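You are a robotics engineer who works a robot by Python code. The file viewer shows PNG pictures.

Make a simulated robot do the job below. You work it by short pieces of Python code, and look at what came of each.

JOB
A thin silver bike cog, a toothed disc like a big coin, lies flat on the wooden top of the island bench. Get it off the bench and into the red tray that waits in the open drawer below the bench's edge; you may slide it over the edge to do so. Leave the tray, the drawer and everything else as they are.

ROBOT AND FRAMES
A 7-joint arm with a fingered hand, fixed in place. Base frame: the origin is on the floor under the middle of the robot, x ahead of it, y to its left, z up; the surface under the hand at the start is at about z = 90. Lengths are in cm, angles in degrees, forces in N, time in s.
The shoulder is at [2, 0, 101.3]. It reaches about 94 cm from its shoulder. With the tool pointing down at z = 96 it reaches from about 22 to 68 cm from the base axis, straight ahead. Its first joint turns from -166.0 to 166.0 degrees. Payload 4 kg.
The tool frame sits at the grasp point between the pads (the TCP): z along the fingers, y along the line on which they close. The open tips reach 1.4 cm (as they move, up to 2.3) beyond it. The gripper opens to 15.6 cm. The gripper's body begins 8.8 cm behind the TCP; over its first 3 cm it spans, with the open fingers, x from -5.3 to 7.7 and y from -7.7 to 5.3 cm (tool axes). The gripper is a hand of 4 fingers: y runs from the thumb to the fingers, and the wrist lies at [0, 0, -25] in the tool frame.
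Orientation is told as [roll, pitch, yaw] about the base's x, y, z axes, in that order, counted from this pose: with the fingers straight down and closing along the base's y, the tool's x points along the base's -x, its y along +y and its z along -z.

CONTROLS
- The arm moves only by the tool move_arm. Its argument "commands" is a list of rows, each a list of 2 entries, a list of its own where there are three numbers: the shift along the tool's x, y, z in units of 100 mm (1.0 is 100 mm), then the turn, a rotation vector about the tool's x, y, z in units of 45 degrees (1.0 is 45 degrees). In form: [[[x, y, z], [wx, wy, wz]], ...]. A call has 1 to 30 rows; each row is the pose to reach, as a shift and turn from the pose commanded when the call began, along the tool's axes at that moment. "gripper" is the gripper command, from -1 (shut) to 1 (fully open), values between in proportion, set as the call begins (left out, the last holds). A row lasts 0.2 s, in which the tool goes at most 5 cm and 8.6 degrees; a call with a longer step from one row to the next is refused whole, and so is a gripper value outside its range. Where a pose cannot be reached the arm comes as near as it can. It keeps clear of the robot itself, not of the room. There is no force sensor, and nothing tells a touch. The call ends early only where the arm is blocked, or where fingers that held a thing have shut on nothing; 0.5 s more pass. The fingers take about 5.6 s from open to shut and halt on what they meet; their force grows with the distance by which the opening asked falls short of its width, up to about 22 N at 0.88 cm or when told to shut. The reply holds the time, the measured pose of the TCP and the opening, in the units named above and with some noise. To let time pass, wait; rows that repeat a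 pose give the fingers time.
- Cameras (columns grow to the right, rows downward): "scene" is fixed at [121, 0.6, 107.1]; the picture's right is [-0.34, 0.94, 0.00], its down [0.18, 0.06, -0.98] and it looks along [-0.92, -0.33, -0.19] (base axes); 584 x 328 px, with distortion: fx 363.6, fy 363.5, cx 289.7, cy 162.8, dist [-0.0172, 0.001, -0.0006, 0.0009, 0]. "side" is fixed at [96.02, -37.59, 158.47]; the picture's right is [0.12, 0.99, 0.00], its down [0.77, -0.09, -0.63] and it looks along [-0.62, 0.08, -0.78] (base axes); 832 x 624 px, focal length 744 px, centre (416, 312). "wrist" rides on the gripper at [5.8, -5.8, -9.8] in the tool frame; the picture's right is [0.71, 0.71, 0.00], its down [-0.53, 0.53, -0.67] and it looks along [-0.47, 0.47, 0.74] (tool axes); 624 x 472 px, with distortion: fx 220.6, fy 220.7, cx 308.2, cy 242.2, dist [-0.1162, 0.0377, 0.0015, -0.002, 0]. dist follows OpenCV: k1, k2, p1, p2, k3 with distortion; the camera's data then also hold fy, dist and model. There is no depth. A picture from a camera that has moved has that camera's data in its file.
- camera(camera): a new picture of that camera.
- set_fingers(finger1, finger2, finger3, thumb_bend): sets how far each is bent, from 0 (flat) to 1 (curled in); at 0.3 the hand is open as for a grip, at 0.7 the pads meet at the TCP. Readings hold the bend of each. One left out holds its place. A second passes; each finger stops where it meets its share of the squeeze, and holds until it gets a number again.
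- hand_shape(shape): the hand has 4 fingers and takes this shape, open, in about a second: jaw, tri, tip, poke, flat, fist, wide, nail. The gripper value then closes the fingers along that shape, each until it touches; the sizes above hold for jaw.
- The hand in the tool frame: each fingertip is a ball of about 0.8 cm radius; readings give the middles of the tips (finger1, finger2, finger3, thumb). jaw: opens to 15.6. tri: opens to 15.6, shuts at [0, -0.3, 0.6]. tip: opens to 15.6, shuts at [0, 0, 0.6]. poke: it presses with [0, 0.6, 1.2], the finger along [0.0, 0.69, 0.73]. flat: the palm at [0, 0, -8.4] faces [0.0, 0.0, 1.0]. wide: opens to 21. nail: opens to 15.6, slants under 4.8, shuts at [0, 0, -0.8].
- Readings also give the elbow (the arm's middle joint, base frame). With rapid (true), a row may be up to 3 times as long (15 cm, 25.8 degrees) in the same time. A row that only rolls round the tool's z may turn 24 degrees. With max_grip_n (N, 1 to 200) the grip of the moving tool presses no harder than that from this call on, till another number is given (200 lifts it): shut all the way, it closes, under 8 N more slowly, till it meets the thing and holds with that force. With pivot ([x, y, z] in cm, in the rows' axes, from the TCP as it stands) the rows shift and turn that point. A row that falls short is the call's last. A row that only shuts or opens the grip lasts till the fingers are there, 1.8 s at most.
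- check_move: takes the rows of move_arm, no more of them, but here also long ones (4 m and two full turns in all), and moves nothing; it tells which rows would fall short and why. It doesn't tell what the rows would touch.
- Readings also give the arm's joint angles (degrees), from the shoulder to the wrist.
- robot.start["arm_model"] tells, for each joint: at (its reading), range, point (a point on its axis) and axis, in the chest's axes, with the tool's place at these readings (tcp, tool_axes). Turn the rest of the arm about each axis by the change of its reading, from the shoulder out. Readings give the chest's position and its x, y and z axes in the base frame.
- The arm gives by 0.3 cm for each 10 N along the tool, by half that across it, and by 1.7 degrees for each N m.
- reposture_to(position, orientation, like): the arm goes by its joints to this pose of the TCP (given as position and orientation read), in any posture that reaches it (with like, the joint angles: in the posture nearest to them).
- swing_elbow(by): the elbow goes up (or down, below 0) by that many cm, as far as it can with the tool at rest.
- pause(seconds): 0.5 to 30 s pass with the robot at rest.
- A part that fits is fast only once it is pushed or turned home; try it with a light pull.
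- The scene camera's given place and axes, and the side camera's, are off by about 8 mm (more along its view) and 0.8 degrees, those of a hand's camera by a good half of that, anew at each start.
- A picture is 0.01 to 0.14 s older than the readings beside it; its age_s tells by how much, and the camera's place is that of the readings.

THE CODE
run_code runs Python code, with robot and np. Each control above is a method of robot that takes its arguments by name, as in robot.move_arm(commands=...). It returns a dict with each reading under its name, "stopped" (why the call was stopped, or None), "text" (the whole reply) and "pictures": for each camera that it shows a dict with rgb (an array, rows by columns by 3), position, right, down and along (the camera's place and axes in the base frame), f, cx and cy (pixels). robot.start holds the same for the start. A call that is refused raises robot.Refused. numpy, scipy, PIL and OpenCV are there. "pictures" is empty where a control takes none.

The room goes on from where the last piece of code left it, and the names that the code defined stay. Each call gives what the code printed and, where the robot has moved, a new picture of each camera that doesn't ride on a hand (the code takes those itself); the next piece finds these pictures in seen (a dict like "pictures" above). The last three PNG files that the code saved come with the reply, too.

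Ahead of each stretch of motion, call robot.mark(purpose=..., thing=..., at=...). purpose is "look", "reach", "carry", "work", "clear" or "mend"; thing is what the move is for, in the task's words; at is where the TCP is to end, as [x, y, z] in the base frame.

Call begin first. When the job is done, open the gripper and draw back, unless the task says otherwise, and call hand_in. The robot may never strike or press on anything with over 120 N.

Request:
begin()

```text
The code runs in /workdir/runs/start0.
clock: 0.0
position: [41.52, -23.14, 107.75]
orientation: [0.0, 0.0, -0.2]
width: 15.57
shape: jaw
bend: [0.3, 0.3, 0.3, 0.3]
fingertips: [[8.6, 0.03, 0.53], [-0.02, 8.64, 0.56], [-8.65, 0.07, 0.6], [-0.02, -8.64, 0.62]]
joint angles: [-89.1, -37.2, -88.6, 86.2, 142.7, -93.8, 88.0]
elbow: [5.26, -19.65, 127.29]
chest position: [-0.12, -0.11, 101.36]
chest axes: [[1.0, -0.0002, 0.0], [0.0002, 1.0, 0.0], [0.0, 0.0, 1.0]]
at 0 s; pictures: scene, side
```

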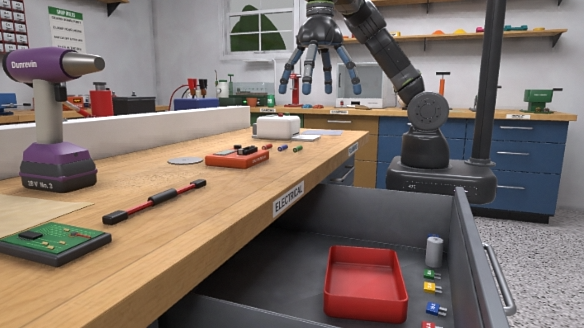

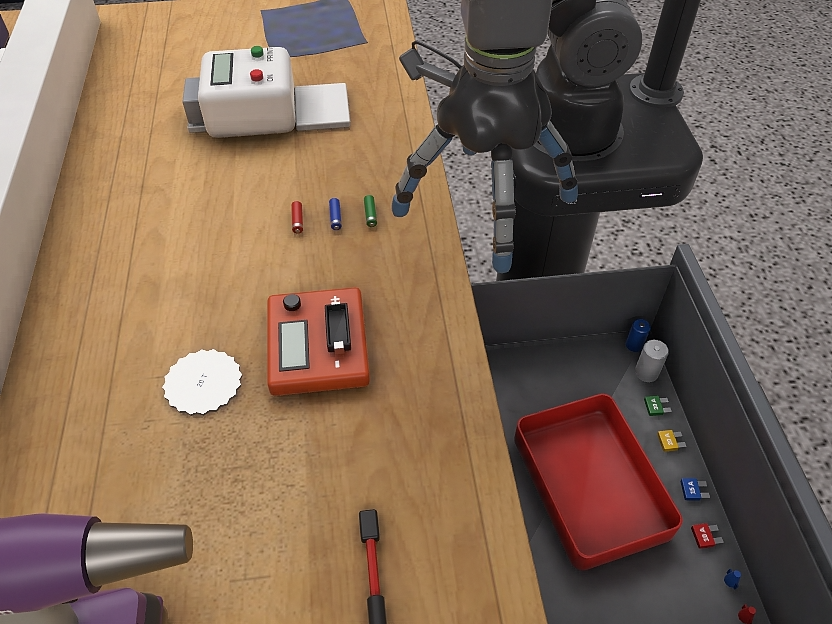

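```python
import numpy as np, cv2
from PIL import Image
print(robot.start.keys())
print(robot.start['arm_model'])
P=robot.start['pictures']
for k,v in P.items():
    print(k,{a:b for a,b in v.items() if a!='rgb'})
w=robot.camera(camera='wrist')
print(w['text'])
W=w['pictures']['wrist']
print({a:b for a,b in W.items() if a!='rgb'})
Image.fromarray(W['rgb']).resize((1248,944),Image.LANCZOS).save('w.png')
Image.fromarray(P['scene']['rgb']).resize((1752,984),Image.LANCZOS).save('sc.png')
Image.fromarray(P['side']['rgb']).resize((1664,1248),Image.LANCZOS).save('si.png')
```

```text
dict_keys(['stopped', 'text', 'clock', 'position', 'orientation', 'width', 'shape', 'bend', 'fingertips', 'joint angles', 'elbow', 'chest position', 'chest axes', 'pictures', 'arm_model'])
{'at': [-89.11, -37.16, -88.57, 86.24, 142.74, -93.81, 88.01], 'range': [[-164.0, 164.0], [-84.0, 118.0], [-147.0, 147.0], [2.0, 147.0], [-164.0, 164.0], [-115.0, 55.0], [-172.0, 172.0]], 'point': [[2.0, 0.0, -16.47], [2.0, 0.0, 0.0], [1.91, -5.9, 7.79], [5.42, -19.65, 26.01], [16.76, -22.31, 29.76], [41.47, -23.19, 31.42], [41.47, -23.19, 24.42]], 'axis': [[0.0, 0.0, -1.0], [-0.9999, 0.0156, 0.0], [-0.0094, -0.604, 0.797], [-0.0125, 0.797, 0.6038], [0.9971, -0.0354, 0.0673], [-0.0355, -0.9994, 0.0002], [0.0009, -0.0002, -1.0]], 'slides': [False, False, False, False, False, False, False], 'tcp': [41.49, -23.2, 6.39], 'tool_axes': [[-1.0, 0.0007, -0.0009], [0.0007, 1.0, -0.0002], [0.0009, -0.0002, -1.0]]}
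scene {'position': array([121. ,   0.6, 107.1]), 'right': array([-0.3377,  0.9413,  0.    ]), 'down': array([ 0.1788,  0.0641, -0.9818]), 'along': array([-0.9241, -0.3315, -0.1899]), 'f': 363.6, 'cx': 289.7, 'cy': 162.8, 'fy': 363.5, 'dist': array([-0.0172,  0.001 , -0.0006,  0.0009,  0.    ]), 'model': 'radial', 'age_s': 0.097}
wrist {'position': array([ 35.67, -29.13, 117.57]), 'right': array([-0.7069,  0.7073, -0.0021]), 'down': array([0.525 , 0.5268, 0.6686]), 'along': array([ 0.4739,  0.4715, -0.7436]), 'f': 220.6, 'cx': 308.2, 'cy': 242.2, 'fy': 220.7, 'dist': array([-0.1162,  0.0377,  0.0015, -0.002 ,  0.    ]), 'model': 'radial', 'age_s': 0.029}
side {'position': array([ 96.02, -37.59, 158.47]), 'right': array([0.1203, 0.9927, 0.    ]), 'down': array([ 0.7744, -0.0939, -0.6257]), 'along': array([-0.6212,  0.0753, -0.78  ]), 'f': 744.3, 'cx': 416.0, 'cy': 312.0, 'age_s': 0.056}
taken
{'position': array([ 35.67, -29.13, 117.57]), 'right': array([-0.7069,  0.7073, -0.0021]), 'down': array([0.525 , 0.5268, 0.6686]), 'along': array([ 0.4739,  0.4715, -0.7436]), 'f': 220.6, 'cx': 308.2, 'cy': 242.2, 'fy': 220.7, 'dist': array([-0.1162,  0.0377,  0.0015, -0.002 ,  0.    ]), 'model': 'radial', 'age_s': 0.029}
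at 0 s; pictures: w.png, sc.png, si.png
```

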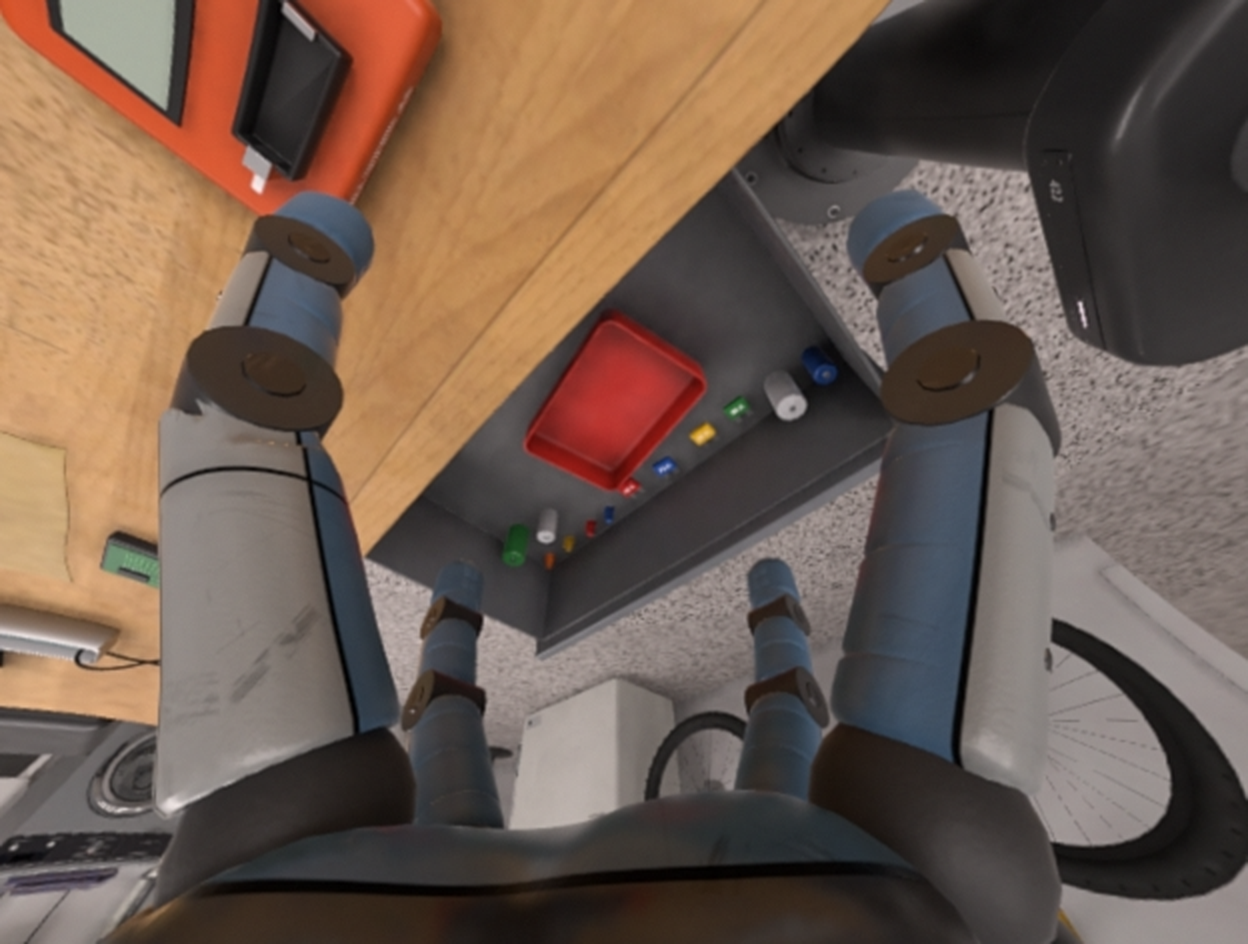

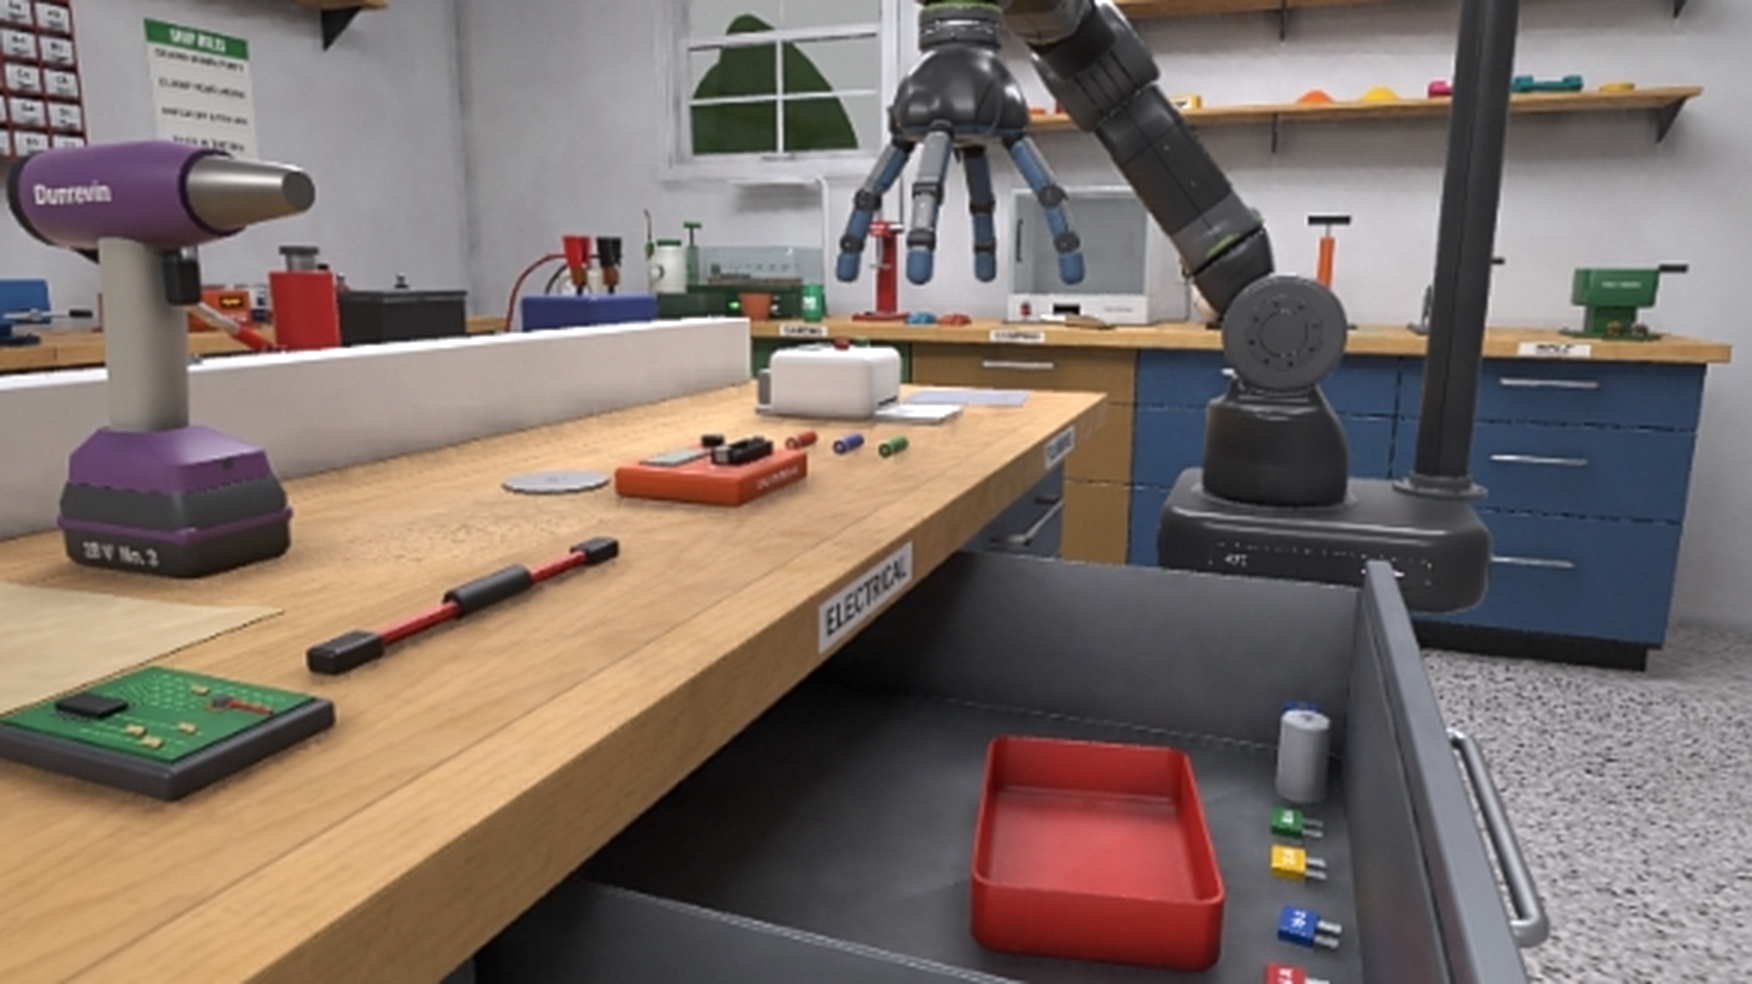

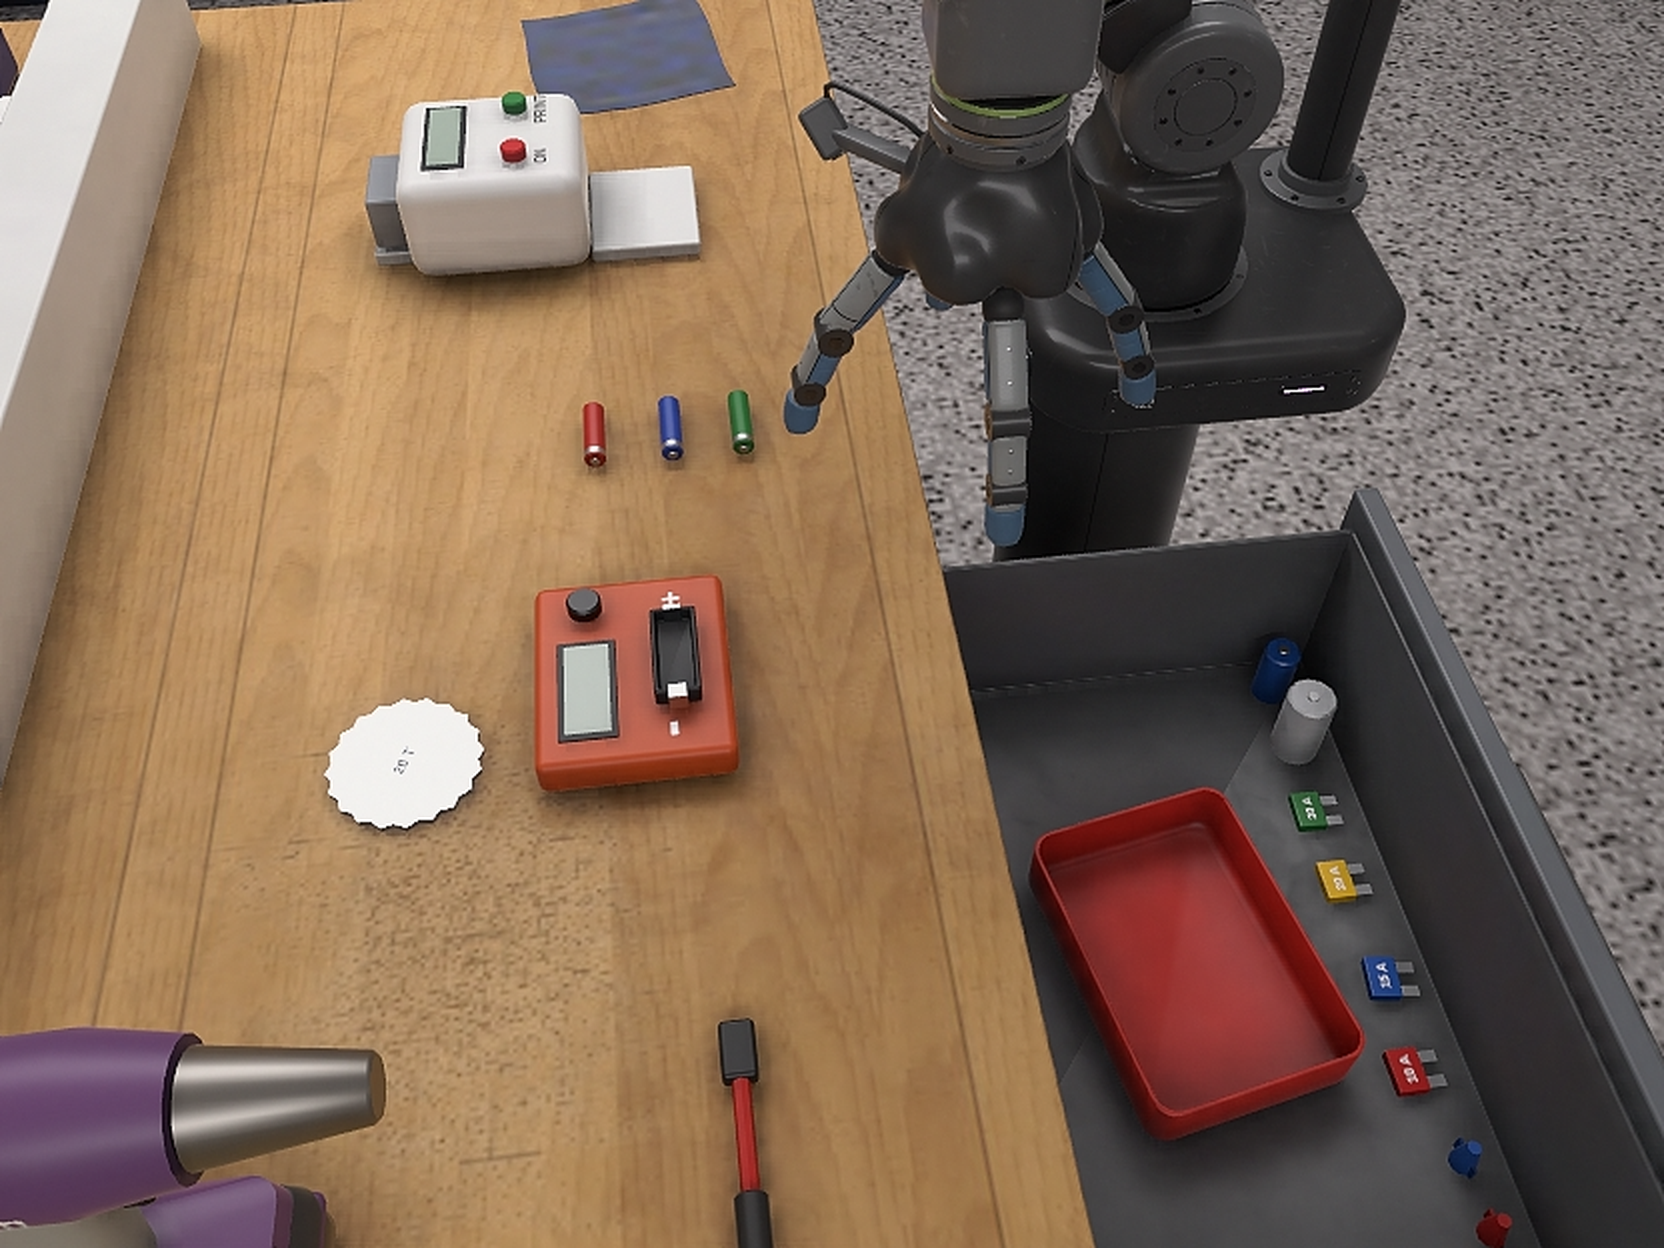

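```python
from scipy.spatial.transform import Rotation as Rot
def ray(c,u,v):
    K=np.array([[c['f'],0,c['cx']],[0,c.get('fy',c['f']),c['cy']],[0,0,1]])
    d=np.array(c.get('dist',np.zeros(5)),float)
    p=cv2.undistortPointsIter(np.array([[[u,v]]],float),K,d,None,None,(3,100,1e-9))[0,0]
    r=p[0]*np.array(c['right'])+p[1]*np.array(c['down'])+np.array(c['along'])
    return np.array(c['position'],float),r/np.linalg.norm(r)
def onz(c,u,v,z):
    o,r=ray(c,u,v); return o+r*(z-o[2])/r[2]
def proj(c,X):
    X=np.atleast_2d(np.array(X,float))-c['position']
    Q=np.stack([X@c['right'],X@c['down'],X@c['along']],1)
    K=np.array([[c['f'],0,c['cx']],[0,c.get('fy',c['f']),c['cy']],[0,0,1]])
    d=np.array(c.get('dist',np.zeros(5)),float)
    return cv2.projectPoints(Q,np.zeros(3),np.zeros(3),K,d)[0][:,0]
def tri(obs):
    A=np.zeros((3,3));b=np.zeros(3);R=[]
    for c,u,v in obs:
        o,r=ray(c,u,v);M=np.eye(3)-np.outer(r,r);A+=M;b+=M@o;R.append((o,M))
    X=np.linalg.solve(A,b)
    return X.round(2),[round(float(np.linalg.norm(M@(X-o))),2) for o,M in R]
SC,SI=P['scene'],P['side']
def sc(u,v): return (SC,(u+.5)/3-.5,(v+.5)/3-.5)
def si(u,v): return (SI,(u+.5)/2-.5,(v+.5)/2-.5)
def wr(u,v): return (W,(u+.5)/2-.5,(v+.5)/2-.5)
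print('cog',tri([sc(555,481),si(404,763)]))
print('green fuse',tri([sc(1288,820),si(1310,808),wr(737,408)]))
print('yellow fuse',tri([sc(1288,858),si(1338,879),wr(703,434)]))
print('blue fuse',tri([sc(1297,921),si(1384,976),wr(665,467)]))
print('batt top',tri([sc(1305,714),si(1313,696),wr(791,407)]))
print('knob',tri([sc(712,438),si(583,601)]))
print('conn',tri([sc(594,543),si(738,1045)]))
print('tips',tri([sc(919,268),si(1004,526)]),tri([sc(847,268),si(799,416)]),tri([sc(1072,270),si(1137,390)]))
for z in (89.5,90,90.5):
    print(z,'cog',onz(*si(404,763),z),'edge',onz(*si(943,570),z),onz(*si(1092,1240),z), onz(*si(812,0),z))
    print('   sc edge',onz(*sc(1106,394),z),onz(*sc(250,980),z),'wr',onz(*wr(886,5),z),onz(*wr(368,552),z))
def crop(im,box,s,name):
    Image.fromarray(im).crop(box).resize(((box[2]-box[0])*s,(box[3]-box[1])*s),Image.BICUBIC).save(name)
crop(SI['rgb'],(150,330,280,430),9,'a.png')
crop(SC['rgb'],(150,135,280,185),10,'b.png')
crop(W['rgb'],(240,140,440,300),6,'c.png')
```

```text
cog (array([ 47.71, -54.47,  90.5 ]), [1.28, 1.28])
green fuse (array([45.63,  3.08, 69.74]), [1.36, 1.04, 0.5])
yellow fuse (array([51.27,  3.07, 69.88]), [1.27, 1.0, 0.42])
blue fuse (array([58.53,  3.6 , 69.95]), [1.11, 0.96, 0.36])
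batt top (array([39.91,  3.82, 75.24]), [1.54, 1.11, 0.55])
knob (array([ 39.77, -44.13,  93.37]), [1.33, 1.33])
conn (array([ 66.43, -37.85,  91.02]), [0.98, 0.98])
tips (array([ 49.47, -22.76, 107.22]), [1.28, 1.28]) (array([ 40.81, -31.44, 107.31]), [1.42, 1.42]) (array([ 40.8 , -13.96, 107.  ]), [1.39, 1.39])
89.5 cog [ 47.98557655 -55.62534169  89.5       ] edge [ 37.66025724 -23.70414198  89.5       ] [ 77.42592682 -23.67750539  89.5       ] [-30.28834431 -24.12635497  89.5       ]
   sc edge [-50.38917962 -21.9908351   89.5       ] [103.07001504 -22.72225919  89.5       ] wr [ 24.18183703 -23.37266395  89.5       ] [ 78.33049016 -22.90511849  89.5       ]
90 cog [ 48.33380349 -55.49459396  90.        ] edge [ 38.08333788 -23.80480791  90.        ] [ 77.56072508 -23.77836442  90.        ] [-29.37266833 -24.22396006  90.        ]
   sc edge [-45.52016884 -21.34905001  90.        ] [103.57938961 -22.05969501  90.        ] wr [ 24.38647122 -23.47521713  90.        ] [ 77.57059543 -23.01599988  90.        ]
90.5 cog [ 48.68203042 -55.36384624  90.5       ] edge [ 38.50641851 -23.90547384  90.5       ] [ 77.69552335 -23.87922345  90.5       ] [-28.45699235 -24.32156514  90.5       ]
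   sc edge [-40.65115805 -20.70726492  90.5       ] [104.08876418 -21.39713083  90.5       ] wr [ 24.5911054  -23.57777032  90.5       ] [ 76.8107007  -23.12688128  90.5       ]
at 0 s; pictures: a.png, b.png, c.png
```

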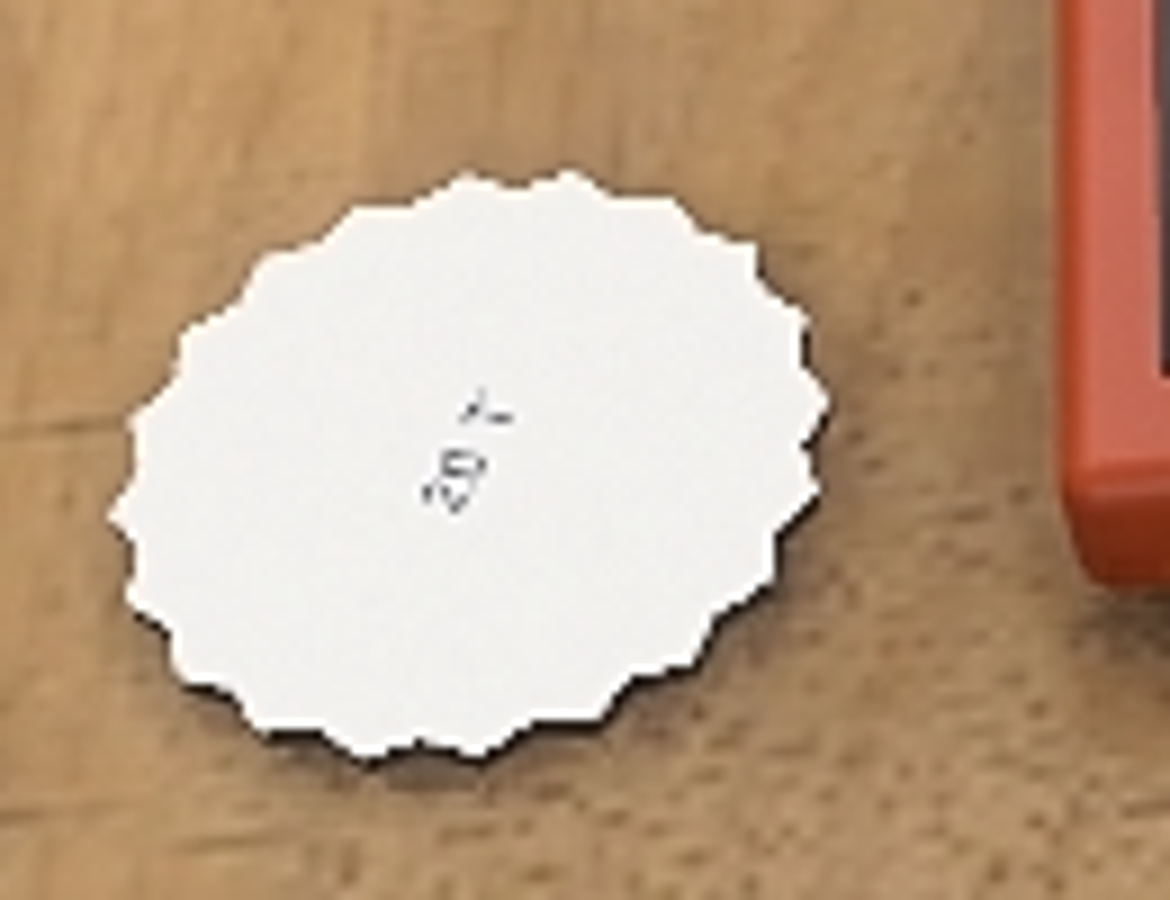

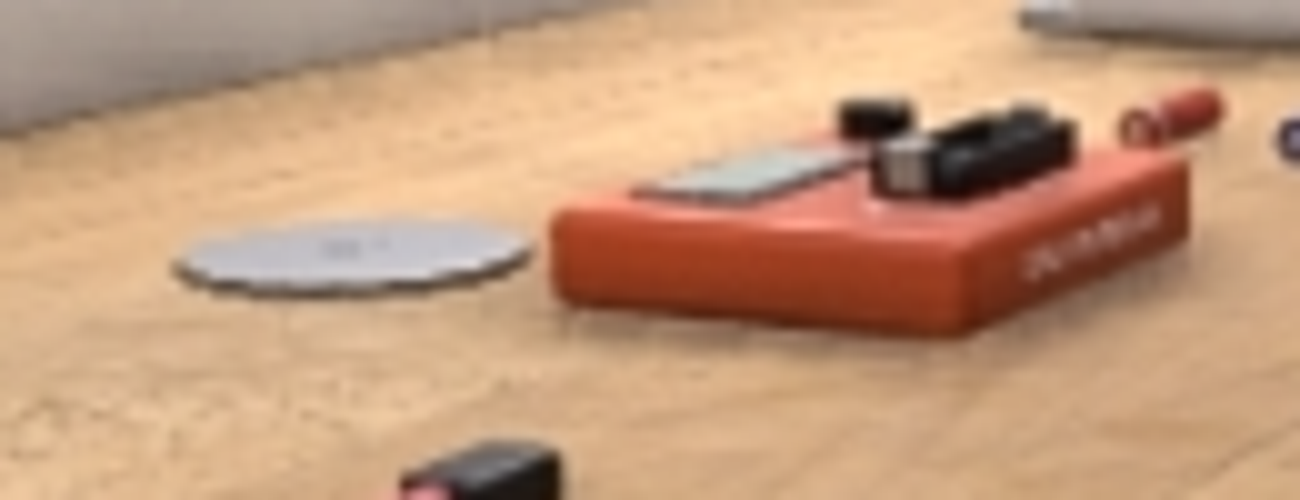

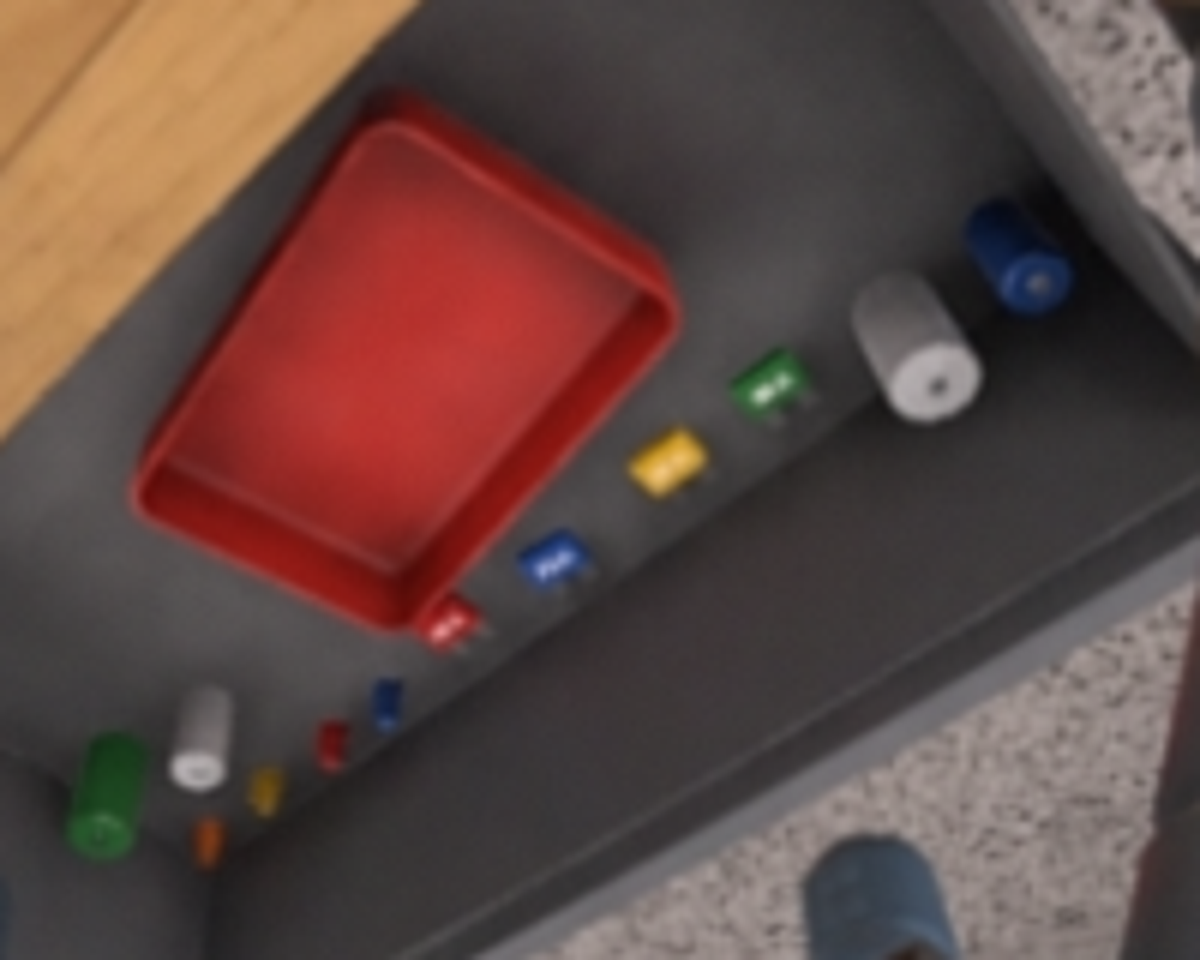

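```python
def avg(cam,n=6):
    L=[robot.camera(camera=cam)['pictures'][cam] for _ in range(n)]
    c=dict(L[0]); c['rgb']=np.mean([l['rgb'] for l in L],0).astype(np.uint8)
    for k in('position','right','down','along'): c[k]=np.mean([l[k] for l in L],0)
    return c
SC=avg('scene');SI=avg('side');W=avg('wrist')
print({a:b for a,b in W.items() if a!='rgb'})
R0=np.diag([-1.,1,-1])
def Rof(o): return Rot.from_euler('xyz',o,degrees=True).as_matrix()@R0
def oof(R): return Rot.from_matrix(R@R0.T).as_euler('xyz',degrees=True)
st=robot.start
tips=np.array([41.5,-23.18,107.72])+np.array([[8.63,0,.58],[0,8.63,.58],[-8.63,0,.58],[0,-8.63,.58]])@Rof([0,0,-0.05]).T
print(tips)
for c in (SC,SI,W): print(proj(c,tips).round(1))
crop(SI['rgb'],(380,160,600,290),7,'a.png')
crop(SC['rgb'],(265,50,375,105),14,'b.png')
crop(SI['rgb'],(490,300,770,600),4,'c.png')
```

```text
{'position': array([ 35.67, -29.13, 117.57]), 'right': array([-0.7069,  0.7073, -0.0021]), 'down': array([0.525 , 0.5268, 0.6686]), 'along': array([ 0.4739,  0.4715, -0.7436]), 'f': 220.6, 'cx': 308.2, 'cy': 242.2, 'fy': 220.7, 'dist': array([-0.1162,  0.0377,  0.0015, -0.002 ,  0.    ]), 'model': 'radial', 'age_s': 0.029}
[[ 32.87000329 -23.17246891 107.14      ]
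 [ 41.50753109 -14.55000329 107.14      ]
 [ 50.12999671 -23.18753109 107.14      ]
 [ 41.49246891 -31.80999671 107.14      ]]
[[319.8  92.3]
 [348.   92.3]
 [297.3  92.3]
 [273.9  92.3]]
[[478.2 144. ]
 [576.5 191.3]
 [509.8 261. ]
 [407.8 205.4]]
[[445.5 124.9]
 [385.3 289.2]
 [233.4 289. ]
 [174.4 123.6]]
at 0 s; pictures: a.png, b.png, c.png
```

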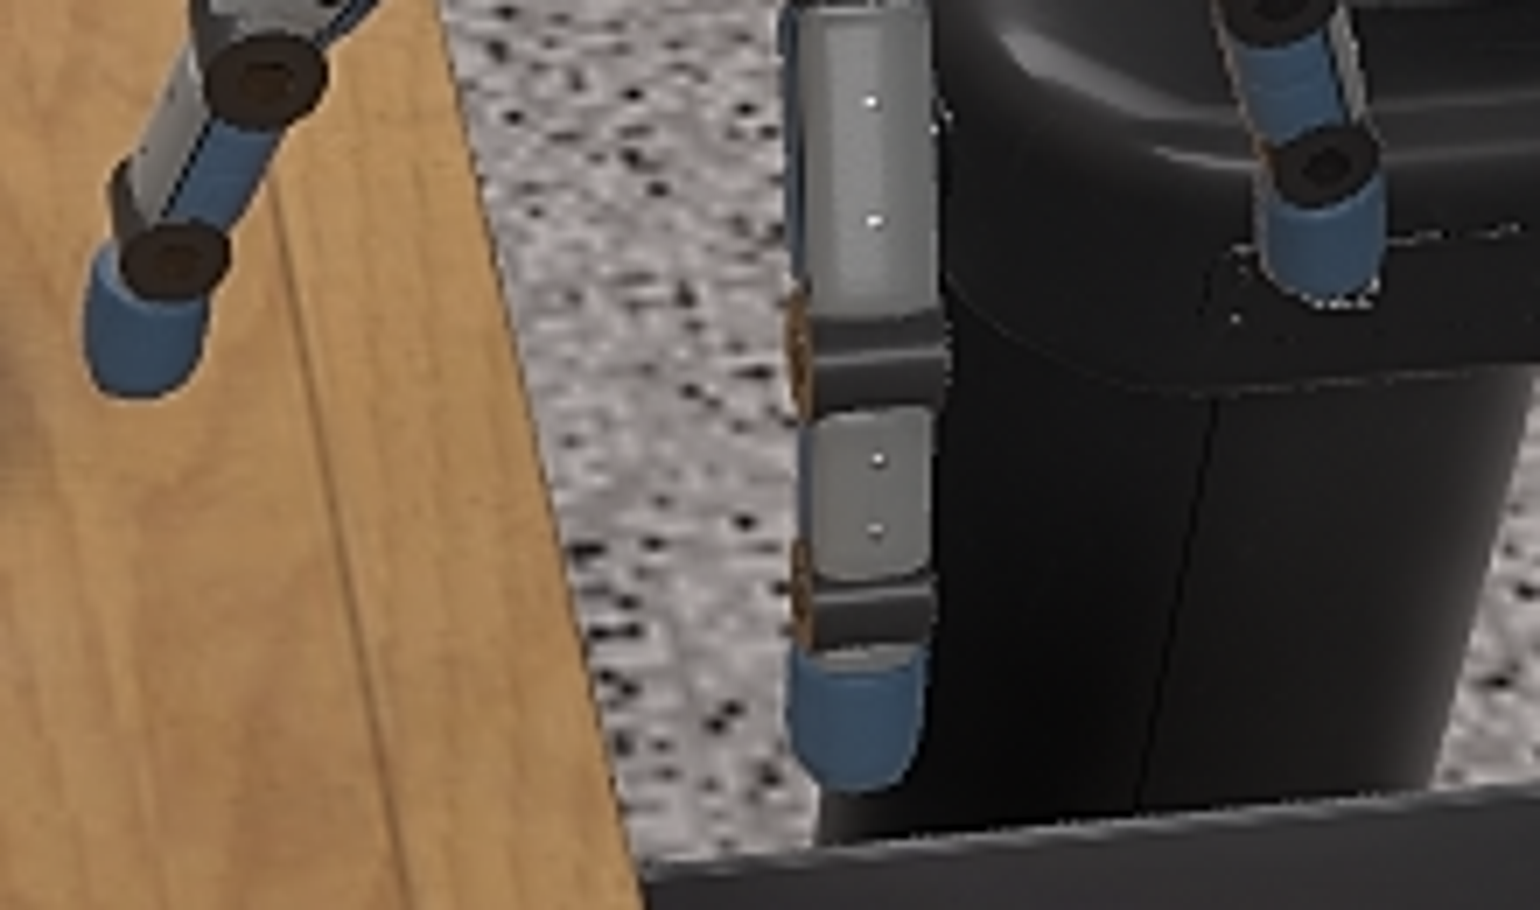

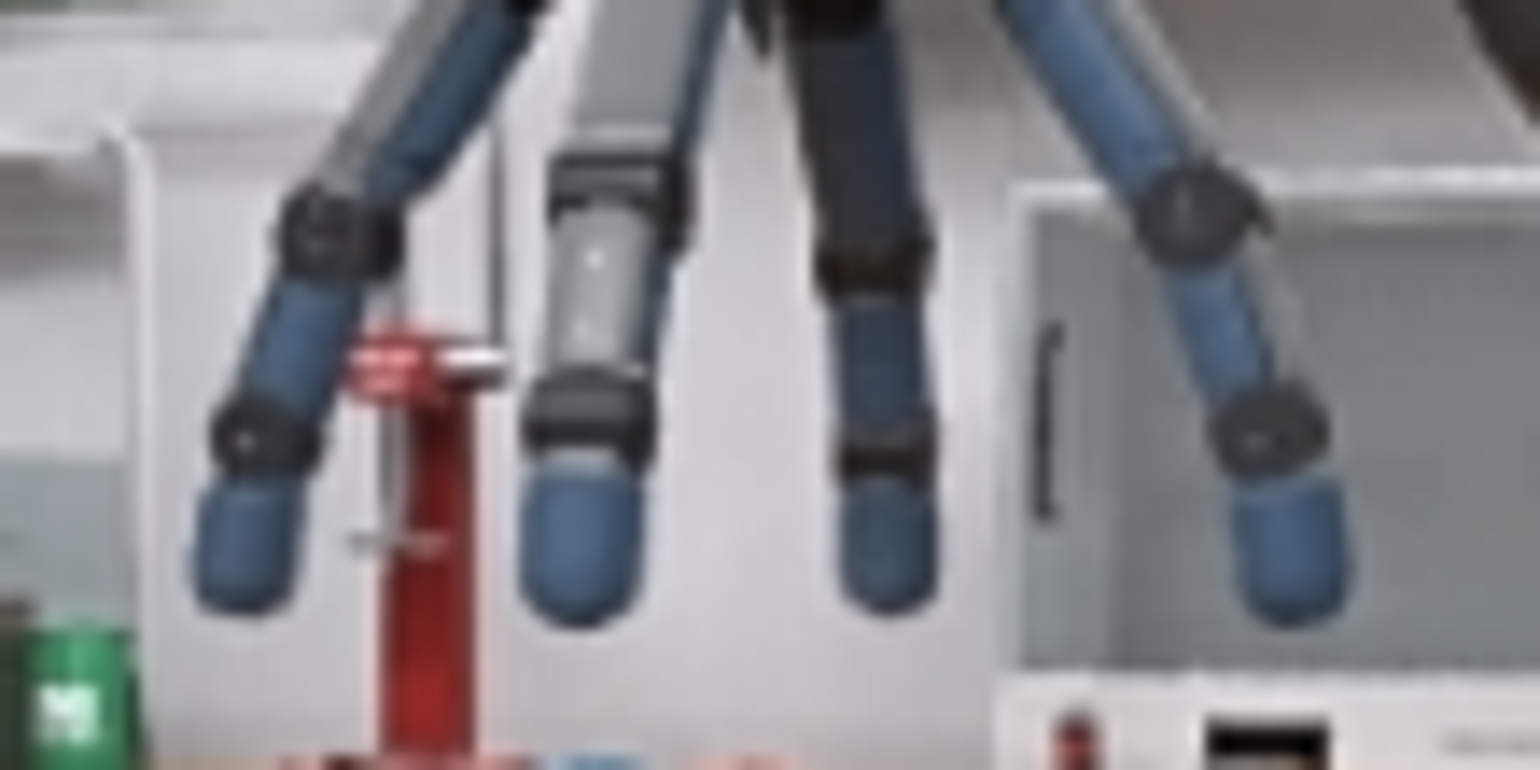

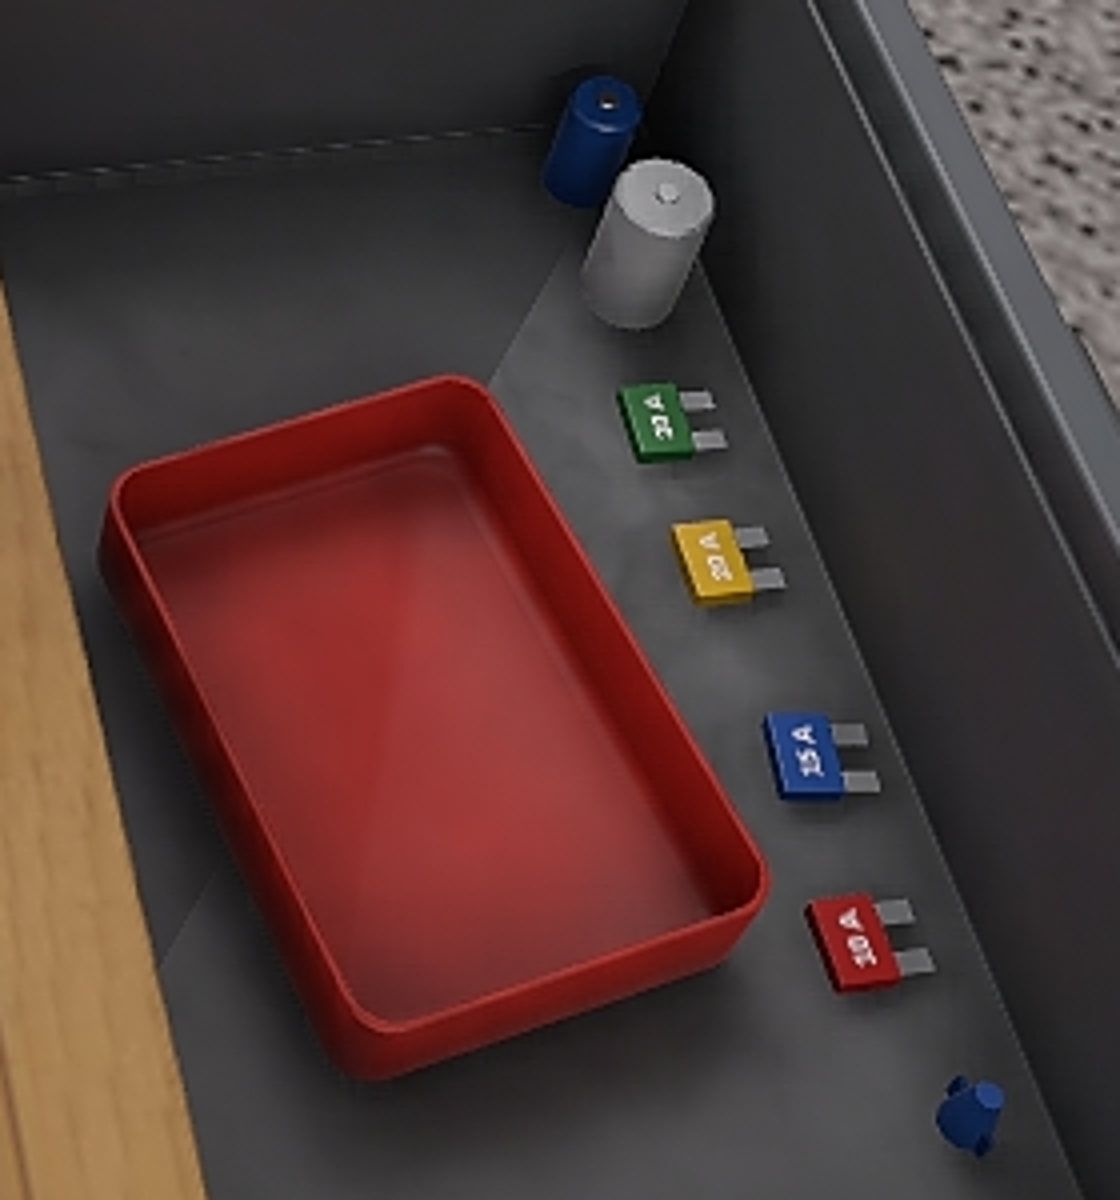

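```python
from scipy.optimize import least_squares
def cr(u,v,x0,y0,s): return (x0+(u+.5)/s-.5,y0+(v+.5)/s-.5)
def corr(c,p):
    A=np.stack([c['right'],c['down'],c['along']],1)
    B=A@Rot.from_rotvec(np.radians(p[3:])).as_matrix()
    d=dict(c);d['position']=np.array(c['position'])+A@p[:3];d['right'],d['down'],d['along']=B.T
    return d
cams={'sc':(SC,0),'si':(SI,1),'w0':(W,2)}
known=[('sc',tips[3],cr(243,566,265,50,14),.5),('sc',tips[2],cr(580,572,265,50,14),.5),('sc',tips[0],cr(889,569,265,50,14),.5),('sc',tips[1],cr(1294,574,265,50,14),.5),
('si',tips[3],cr(140,347,380,160,7),.8),('si',tips[2],cr(855,732,380,160,7),.8),('si',tips[1],cr(1325,245,380,160,7),.8),
('w0',tips[0],wr(893,233)[1:],2),('w0',tips[3],wr(328,235)[1:],2),('w0',tips[1],wr(771,580)[1:],1),('w0',tips[2],wr(459,583)[1:],1)]
S4=lambda u,v:cr(u,v,490,300,4); W6=lambda u,v:cr(u,v,240,140,6); B10=lambda u,v:cr(u,v,150,135,10)
feat={'cog':{'sc':B10(353,254),'si':cr(468,463,150,330,9)},
'gf':{'sc':sc(1288,818)[1:],'si':S4(659,418),'w0':W6(772,387)},
'yf':{'sc':sc(1288,857)[1:],'si':S4(714,557),'w0':W6(670,464)},
'bf':{'sc':sc(1297,920)[1:],'si':S4(805,752),'w0':W6(556,565)},
'rf':{'si':S4(857,938),'w0':W6(448,625)},
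'bat':{'sc':sc(1305,713)[1:],'si':S4(667,192),'w0':W6(938,386)},
'bbat':{'si':S4(608,100),'w0':W6(1040,285)},
'knob':{'sc':B10(876,104),'si':si(583,601)[1:]},
'conn':{'sc':sc(594,543)[1:],'si':si(738,1047)[1:]},
'lcd1':{'sc':B10(752,196),'si':si(613,733)[1:],'w0':wr(167,110)[1:]},
'minus':{'sc':B10(872,208),'si':si(674,728)[1:],'w0':wr(259,182)[1:]},
'dfront':{'sc':sc(1378,562)[1:],'si':si(1366,489)[1:]},
'nozzle':{'sc':sc(297,187)[1:],'si':si(376,1087)[1:]},
}
edge=[('si',si(943,570)[1:]),('si',si(1092,1240)[1:]),('si',si(812,0)[1:]),('sc',sc(1106,394)[1:]),('sc',sc(250,980)[1:]),('w0',wr(886,5)[1:]),('w0',wr(368,552)[1:]),('w0',W6(420,0)),('w0',W6(0,445))]
def solve():
    names=list(feat)
    X0=[tri([(cams[k][0],*uv) for k,uv in feat[n].items()])[0] for n in names]
    def res(x):
        C={k:corr(c,x[6*i:6*i+6]) for k,(c,i) in cams.items()}
        r=list(x[:18]/np.array(([.6,.6,1.0]+[.6]*3)*2+[.35,.35,.5]+[.4]*3))
        for k,X,uv,s in known: r+=list((proj(C[k],X)[0]-uv)/s)
        ye,sl,zt=x[18:21]
        for k,uv in edge:
            o,d=ray(C[k],*uv); n=np.cross(d,[1,sl,0]); n/=np.linalg.norm(n)
            dist=np.linalg.norm(onz(C[k],*uv,zt)-o)
            r.append(n@(np.array([55,ye,zt])-o)/dist*C[k]['f']/0.8)
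        for j,n in enumerate(names):
            X=x[21+3*j:24+3*j]
            for k,uv in feat[n].items(): r+=list((proj(C[k],X)[0]-uv)/0.7)
            if n.startswith('cog'): r.append((X[2]-zt-0.25)/0.07)
        return np.array(r)
    s=least_squares(res,np.r_[np.zeros(18),-23.4,0,90,np.ravel(X0)],loss='soft_l1',x_scale='jac',diff_step=None)
    x=s.x; sd=np.sqrt(np.diag(np.linalg.inv(s.jac.T@s.jac)))
    print('cost',s.cost,'max',np.abs(s.fun).max());print(x[:18].reshape(3,6).round(2));print('edge',x[18:21].round(3),sd[18:21].round(3))
    for j,n in enumerate(names): print(n,x[21+3*j:24+3*j].round(2),sd[21+3*j:24+3*j].round(2))
    return x
x=solve()
CS,CI,CW=corr(SC,x[:6]),corr(SI,x[6:12]),corr(W,x[12:18]);zt=x[20]
def cogfit(c,box,z,thr=205):
    im=c['rgb'][box[1]:box[3],box[0]:box[2]]
    m=(im.min(2)>thr).astype(np.uint8)
    k=max(cv2.findContours(m,cv2.RETR_EXTERNAL,cv2.CHAIN_APPROX_NONE)[0],key=cv2.contourArea)[:,0]+box[:2]
    Q=np.array([onz(c,u,v,z)[:2] for u,v in k])
    s=least_squares(lambda p:np.linalg.norm(Q-p[:2],axis=1)-p[2],np.r_[Q.mean(0),4],loss='soft_l1',f_scale=.2)
    return s.x.round(2),np.percentile(np.linalg.norm(Q-s.x[:2],axis=1),[2,98]).round(2)
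print(cogfit(CI,(150,330,260,430),zt+.25,170))
print('tester',[onz(CI,*si(*p)[1:],zt).round(1) for p in [(540,794),(738,774)]],[onz(CI,*si(*p)[1:],zt+2.2).round(1) for p in [(535,592),(720,574)]])
print('conn',[onz(CI,*si(*p)[1:],zt+.8).round(1) for p in [(718,1020),(754,1019)]])
for n,a,b,c in [('A',(122,478),(385,118),(993,739)),('B',(472,381),(678,312),(1186,752)),('C',(762,897),(395,630),(1219,903)),('D',(370,1028),(135,500),(977,885))]:
    print(n,tri([(CI,*S4(*a)),(CW,*W6(*b)),(CS,*sc(*c)[1:])]))
print('gun base',[onz(CS,*sc(*p)[1:],zt).round(1) for p in [(290,552),(190,578),(68,565)]])
print('wall',[onz(CI,*si(*p)[1:],zt).round(1) for p in [(0,790),(200,45)]])
```

```text
cost 8.079424889839752 max 1.5138371692691928
[[-0.44 -0.51  0.69 -0.58 -0.91 -0.35]
 [ 0.57 -0.19  0.02  0.11  0.16  0.11]
 [ 0.15  0.1   0.46  0.28  0.11  0.53]]
edge [-2.2986e+01  1.0000e-03  9.0061e+01] [0.098 0.004 0.166]
cog [ 48.13 -54.66  90.32] [0.21 0.18 0.17]
gf [45.73  2.6  70.34] [0.24 0.2  0.27]
yf [51.23  2.64 70.38] [0.24 0.2  0.27]
bf [58.41  3.18 70.39] [0.24 0.21 0.27]
rf [64.54  2.55 70.42] [0.25 0.26 0.4 ]
bat [40.11  3.32 75.87] [0.23 0.19 0.25]
bbat [35.14  3.12 74.67] [0.25 0.25 0.34]
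knob [ 40.55 -44.32  93.57] [0.24 0.14 0.22]
conn [ 67.03 -37.85  91.24] [0.16 0.13 0.19]
lcd1 [ 49.28 -43.    92.78] [0.12 0.11 0.14]
minus [ 49.37 -39.63  92.71] [0.12 0.1  0.14]
dfront [29.91  8.06 85.12] [0.31 0.21 0.26]
nozzle [ 75.67 -49.35 111.59] [0.19 0.18 0.2 ]
(array([ 48.03, -54.62,   4.09]), array([3.93, 4.27]))
tester [array([ 50.9, -47.3,  90.1]), array([ 51. , -36.5,  90.1])] [array([ 38.4, -47.2,  92.3]), array([ 38.3, -36.4,  92.3])]
conn [array([ 65.4, -38.7,  90.9]), array([ 65.5, -37. ,  90.9])]
A (array([ 47.97, -17.56,  73.96]), [0.35, 0.12, 0.24])
B (array([45.55, -4.68, 73.86]), [0.06, 0.23, 0.28])
C (array([64.22, -1.25, 73.89]), [0.07, 0.1, 0.16])
D (array([ 66.63, -13.89,  73.69]), [0.07, 0.04, 0.06])
gun base [array([ 72.1, -56.9,  90.1]), array([ 78.5, -57.3,  90.1]), array([ 79.3, -66.7,  90.1])]
wall [array([ 47.1, -76.3,  90.1]), array([-29. , -76.2,  90.1])]
at 0 s; pictures: none, as the robot has not moved
```

```python
from scipy.spatial.transform import Slerp
cmd=[np.array([41.5,-23.18,107.73]),Rof([0,0,-0.05])]
def rows_of(poses):
    p0,Rc=cmd
    return [[list(map(float,Rc.T@(np.array(p)-p0)/10)),list(map(float,np.degrees(Rot.from_matrix(Rc.T@R).as_rotvec())/45))] for p,R in poses]
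def Rt(tilt,az,spin=0):
    # tool leans by tilt so that it points toward azimuth az; spin 0: thumb on top
    return Rot.from_euler('z',az+90,degrees=True).as_matrix()@Rot.from_euler('x',-tilt,degrees=True).as_matrix()@Rot.from_euler('z',spin,degrees=True).as_matrix()@R0
AM=robot.start['arm_model']
def fk(q):
    R=np.eye(3);t=np.zeros(3);pts=[]
    for i in range(7):
        a=np.array(AM['axis'][i]);p=np.array(AM['point'][i]);pts.append(R@p+t+[0,0,101.33])
        Ri=Rot.from_rotvec(a/np.linalg.norm(a)*np.radians(q[i]-AM['at'][i])).as_matrix()
        t=t+R@(p-Ri@p);R=R@Ri
    return R@np.array(AM['tcp'])+t+[0,0,101.33],R@np.array(AM['tool_axes']).T,pts
for tl in (15,20,25,30,35):
  for az in (-50,-70):
    for p in ([48,-54.6,91.5],[57.5,-52,91.5]):
        R=Rt(tl,az);wv=np.array(p)-25*R[:,2]-[2,0,101.3]
        r=robot.check_move(commands=rows_of([(p,R)]))
        print(tl,az,p,round(np.linalg.norm(wv),1),r['text'][:200])
print(r.keys())
```

```text
15 -50 [48, -54.6, 91.5] 66.5 every row is in reach
fingertips at the last pose, as now bent (base frame): [[41.5, -60.3, 90.9], [42.8, -48.4, 88.7], [54.7, -49.2, 90.9], [53.4, -61.1, 93.1]]
15 -50 [57.5, -52, 91.5] 71.1 would fall short: row 1 (row 1: the arm is stretched; short by 2.9 cm and 3.0 degrees; no clear posture reaches the last pose from here; it does with the tool turned by [-23.0, -19.0, 0.0] degrees abo
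15 -70 [48, -54.6, 91.5] 66.9 every row is in reach
fingertips at the last pose, as now bent (base frame): [[40.0, -57.7, 90.9], [45.2, -47.0, 88.7], [56.1, -51.8, 90.9], [50.9, -62.6, 93.1]]
15 -70 [57.5, -52, 91.5] 71.8 would fall short: row 1 (row 1: the arm is stretched; short by 4.2 cm and 3.0 degrees; no clear posture reaches the last pose from here; it does with the tool turned by [-28.0, -10.0, 0.0] degrees abo
20 -50 [48, -54.6, 91.5] 64.3 every row is in reach
fingertips at the last pose, as now bent (base frame): [[41.6, -60.3, 90.9], [42.9, -48.6, 88.0], [54.7, -49.2, 90.9], [53.3, -61.0, 93.9]]
20 -50 [57.5, -52, 91.5] 68.9 every row is in reach
fingertips at the last pose, as now bent (base frame): [[51.1, -57.7, 90.9], [52.4, -46.0, 88.0], [64.2, -46.6, 90.9], [62.8, -58.4, 93.9]]
20 -70 [48, -54.6, 91.5] 64.9 every row is in reach
fingertips at the last pose, as now bent (base frame): [[40.0, -57.8, 90.9], [45.3, -47.2, 88.0], [56.2, -51.9, 90.9], [50.8, -62.4, 93.9]]
20 -70 [57.5, -52, 91.5] 69.9 would fall short: row 1 (row 1: the arm is stretched; short by 0.8 cm and 1.0 degrees; no clear posture reaches the last pose from here; it does with the tool turned by [-14.0, -5.0, 0.0] degrees abou
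25 -50 [48, -54.6, 91.5] 62.2 every row is in reach
fingertips at the last pose, as now bent (base frame): [[41.6, -60.3, 90.9], [43.2, -48.8, 87.3], [54.8, -49.3, 91.0], [53.2, -60.8, 94.6]]
25 -50 [57.5, -52, 91.5] 66.8 every row is in reach
fingertips at the last pose, as now bent (base frame): [[51.1, -57.7, 91.0], [52.7, -46.2, 87.3], [64.3, -46.7, 91.0], [62.7, -58.2, 94.6]]
25 -70 [48, -54.6, 91.5] 62.9 every row is in reach
fingertips at the last pose, as now bent (base frame): [[40.0, -57.8, 90.9], [45.4, -47.5, 87.3], [56.2, -51.9, 91.0], [50.8, -62.2, 94.6]]
25 -70 [57.5, -52, 91.5] 68.0 every row is in reach
fingertips at the last pose, as now bent (base frame): [[49.5, -55.2, 91.0], [54.9, -44.9, 87.3], [65.7, -49.3, 91.0], [60.3, -59.6, 94.6]]
30 -50 [48, -54.6, 91.5] 60.1 every row is in reach
fingertips at the last pose, as now bent (base frame): [[41.6, -60.4, 91.0], [43.4, -49.1, 86.7], [54.8, -49.3, 91.0], [53.0, -60.5, 95.3]]
30 -50 [57.5, -52, 91.5] 64.8 every row is in reach
fingertips at the last pose, as now bent (base frame): [[51.1, -57.8, 91.0], [52.9, -46.5, 86.7], [64.3, -46.7, 91.0], [62.5, -58.0, 95.3]]
30 -70 [48, -54.6, 91.5] 61.0 every row is in reach
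fingertips at the last pose, as now bent (base frame): [[40.0, -57.8, 91.0], [45.6, -47.9, 86.7], [56.2, -52.0, 91.0], [50.7, -61.9, 95.3]]
30 -70 [57.5, -52, 91.5] 66.2 every row is in reach
fingertips at the last pose, as now bent (base frame): [[49.5, -55.2, 91.0], [55.1, -45.3, 86.7], [65.7, -49.4, 91.0], [60.2, -59.3, 95.3]]
35 -50 [48, -54.6, 91.5] 58.0 every row is in reach
fingertips at the last pose, as now bent (base frame): [[41.6, -60.4, 91.0], [43.7, -49.5, 86.1], [54.8, -49.3, 91.0], [52.8, -60.3, 95.9]]
35 -50 [57.5, -52, 91.5] 62.8 every row is in reach
fingertips at the last pose, as now bent (base frame): [[51.1, -57.8, 91.0], [53.2, -46.9, 86.1], [64.3, -46.8, 91.0], [62.3, -57.7, 96.0]]
35 -70 [48, -54.6, 91.5] 59.1 every row is in reach
fingertips at the last pose, as now bent (base frame): [[40.0, -57.9, 91.0], [45.7, -48.3, 86.1], [56.2, -52.0, 91.0], [50.5, -61.6, 95.9]]
35 -70 [57.5, -52, 91.5] 64.5 every row is in reach
fingertips at the last pose, as now bent (base frame): [[49.5, -55.3, 91.0], [55.2, -45.7, 86.1], [65.7, -49.4, 91.0], [60.0, -59.0, 95.9]]
dict_keys(['stopped', 'text', 'every row is in reach', 'fingertips at the last pose, as now bent (base frame)', 'pictures'])
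at 0 s; pictures: scene, side
```

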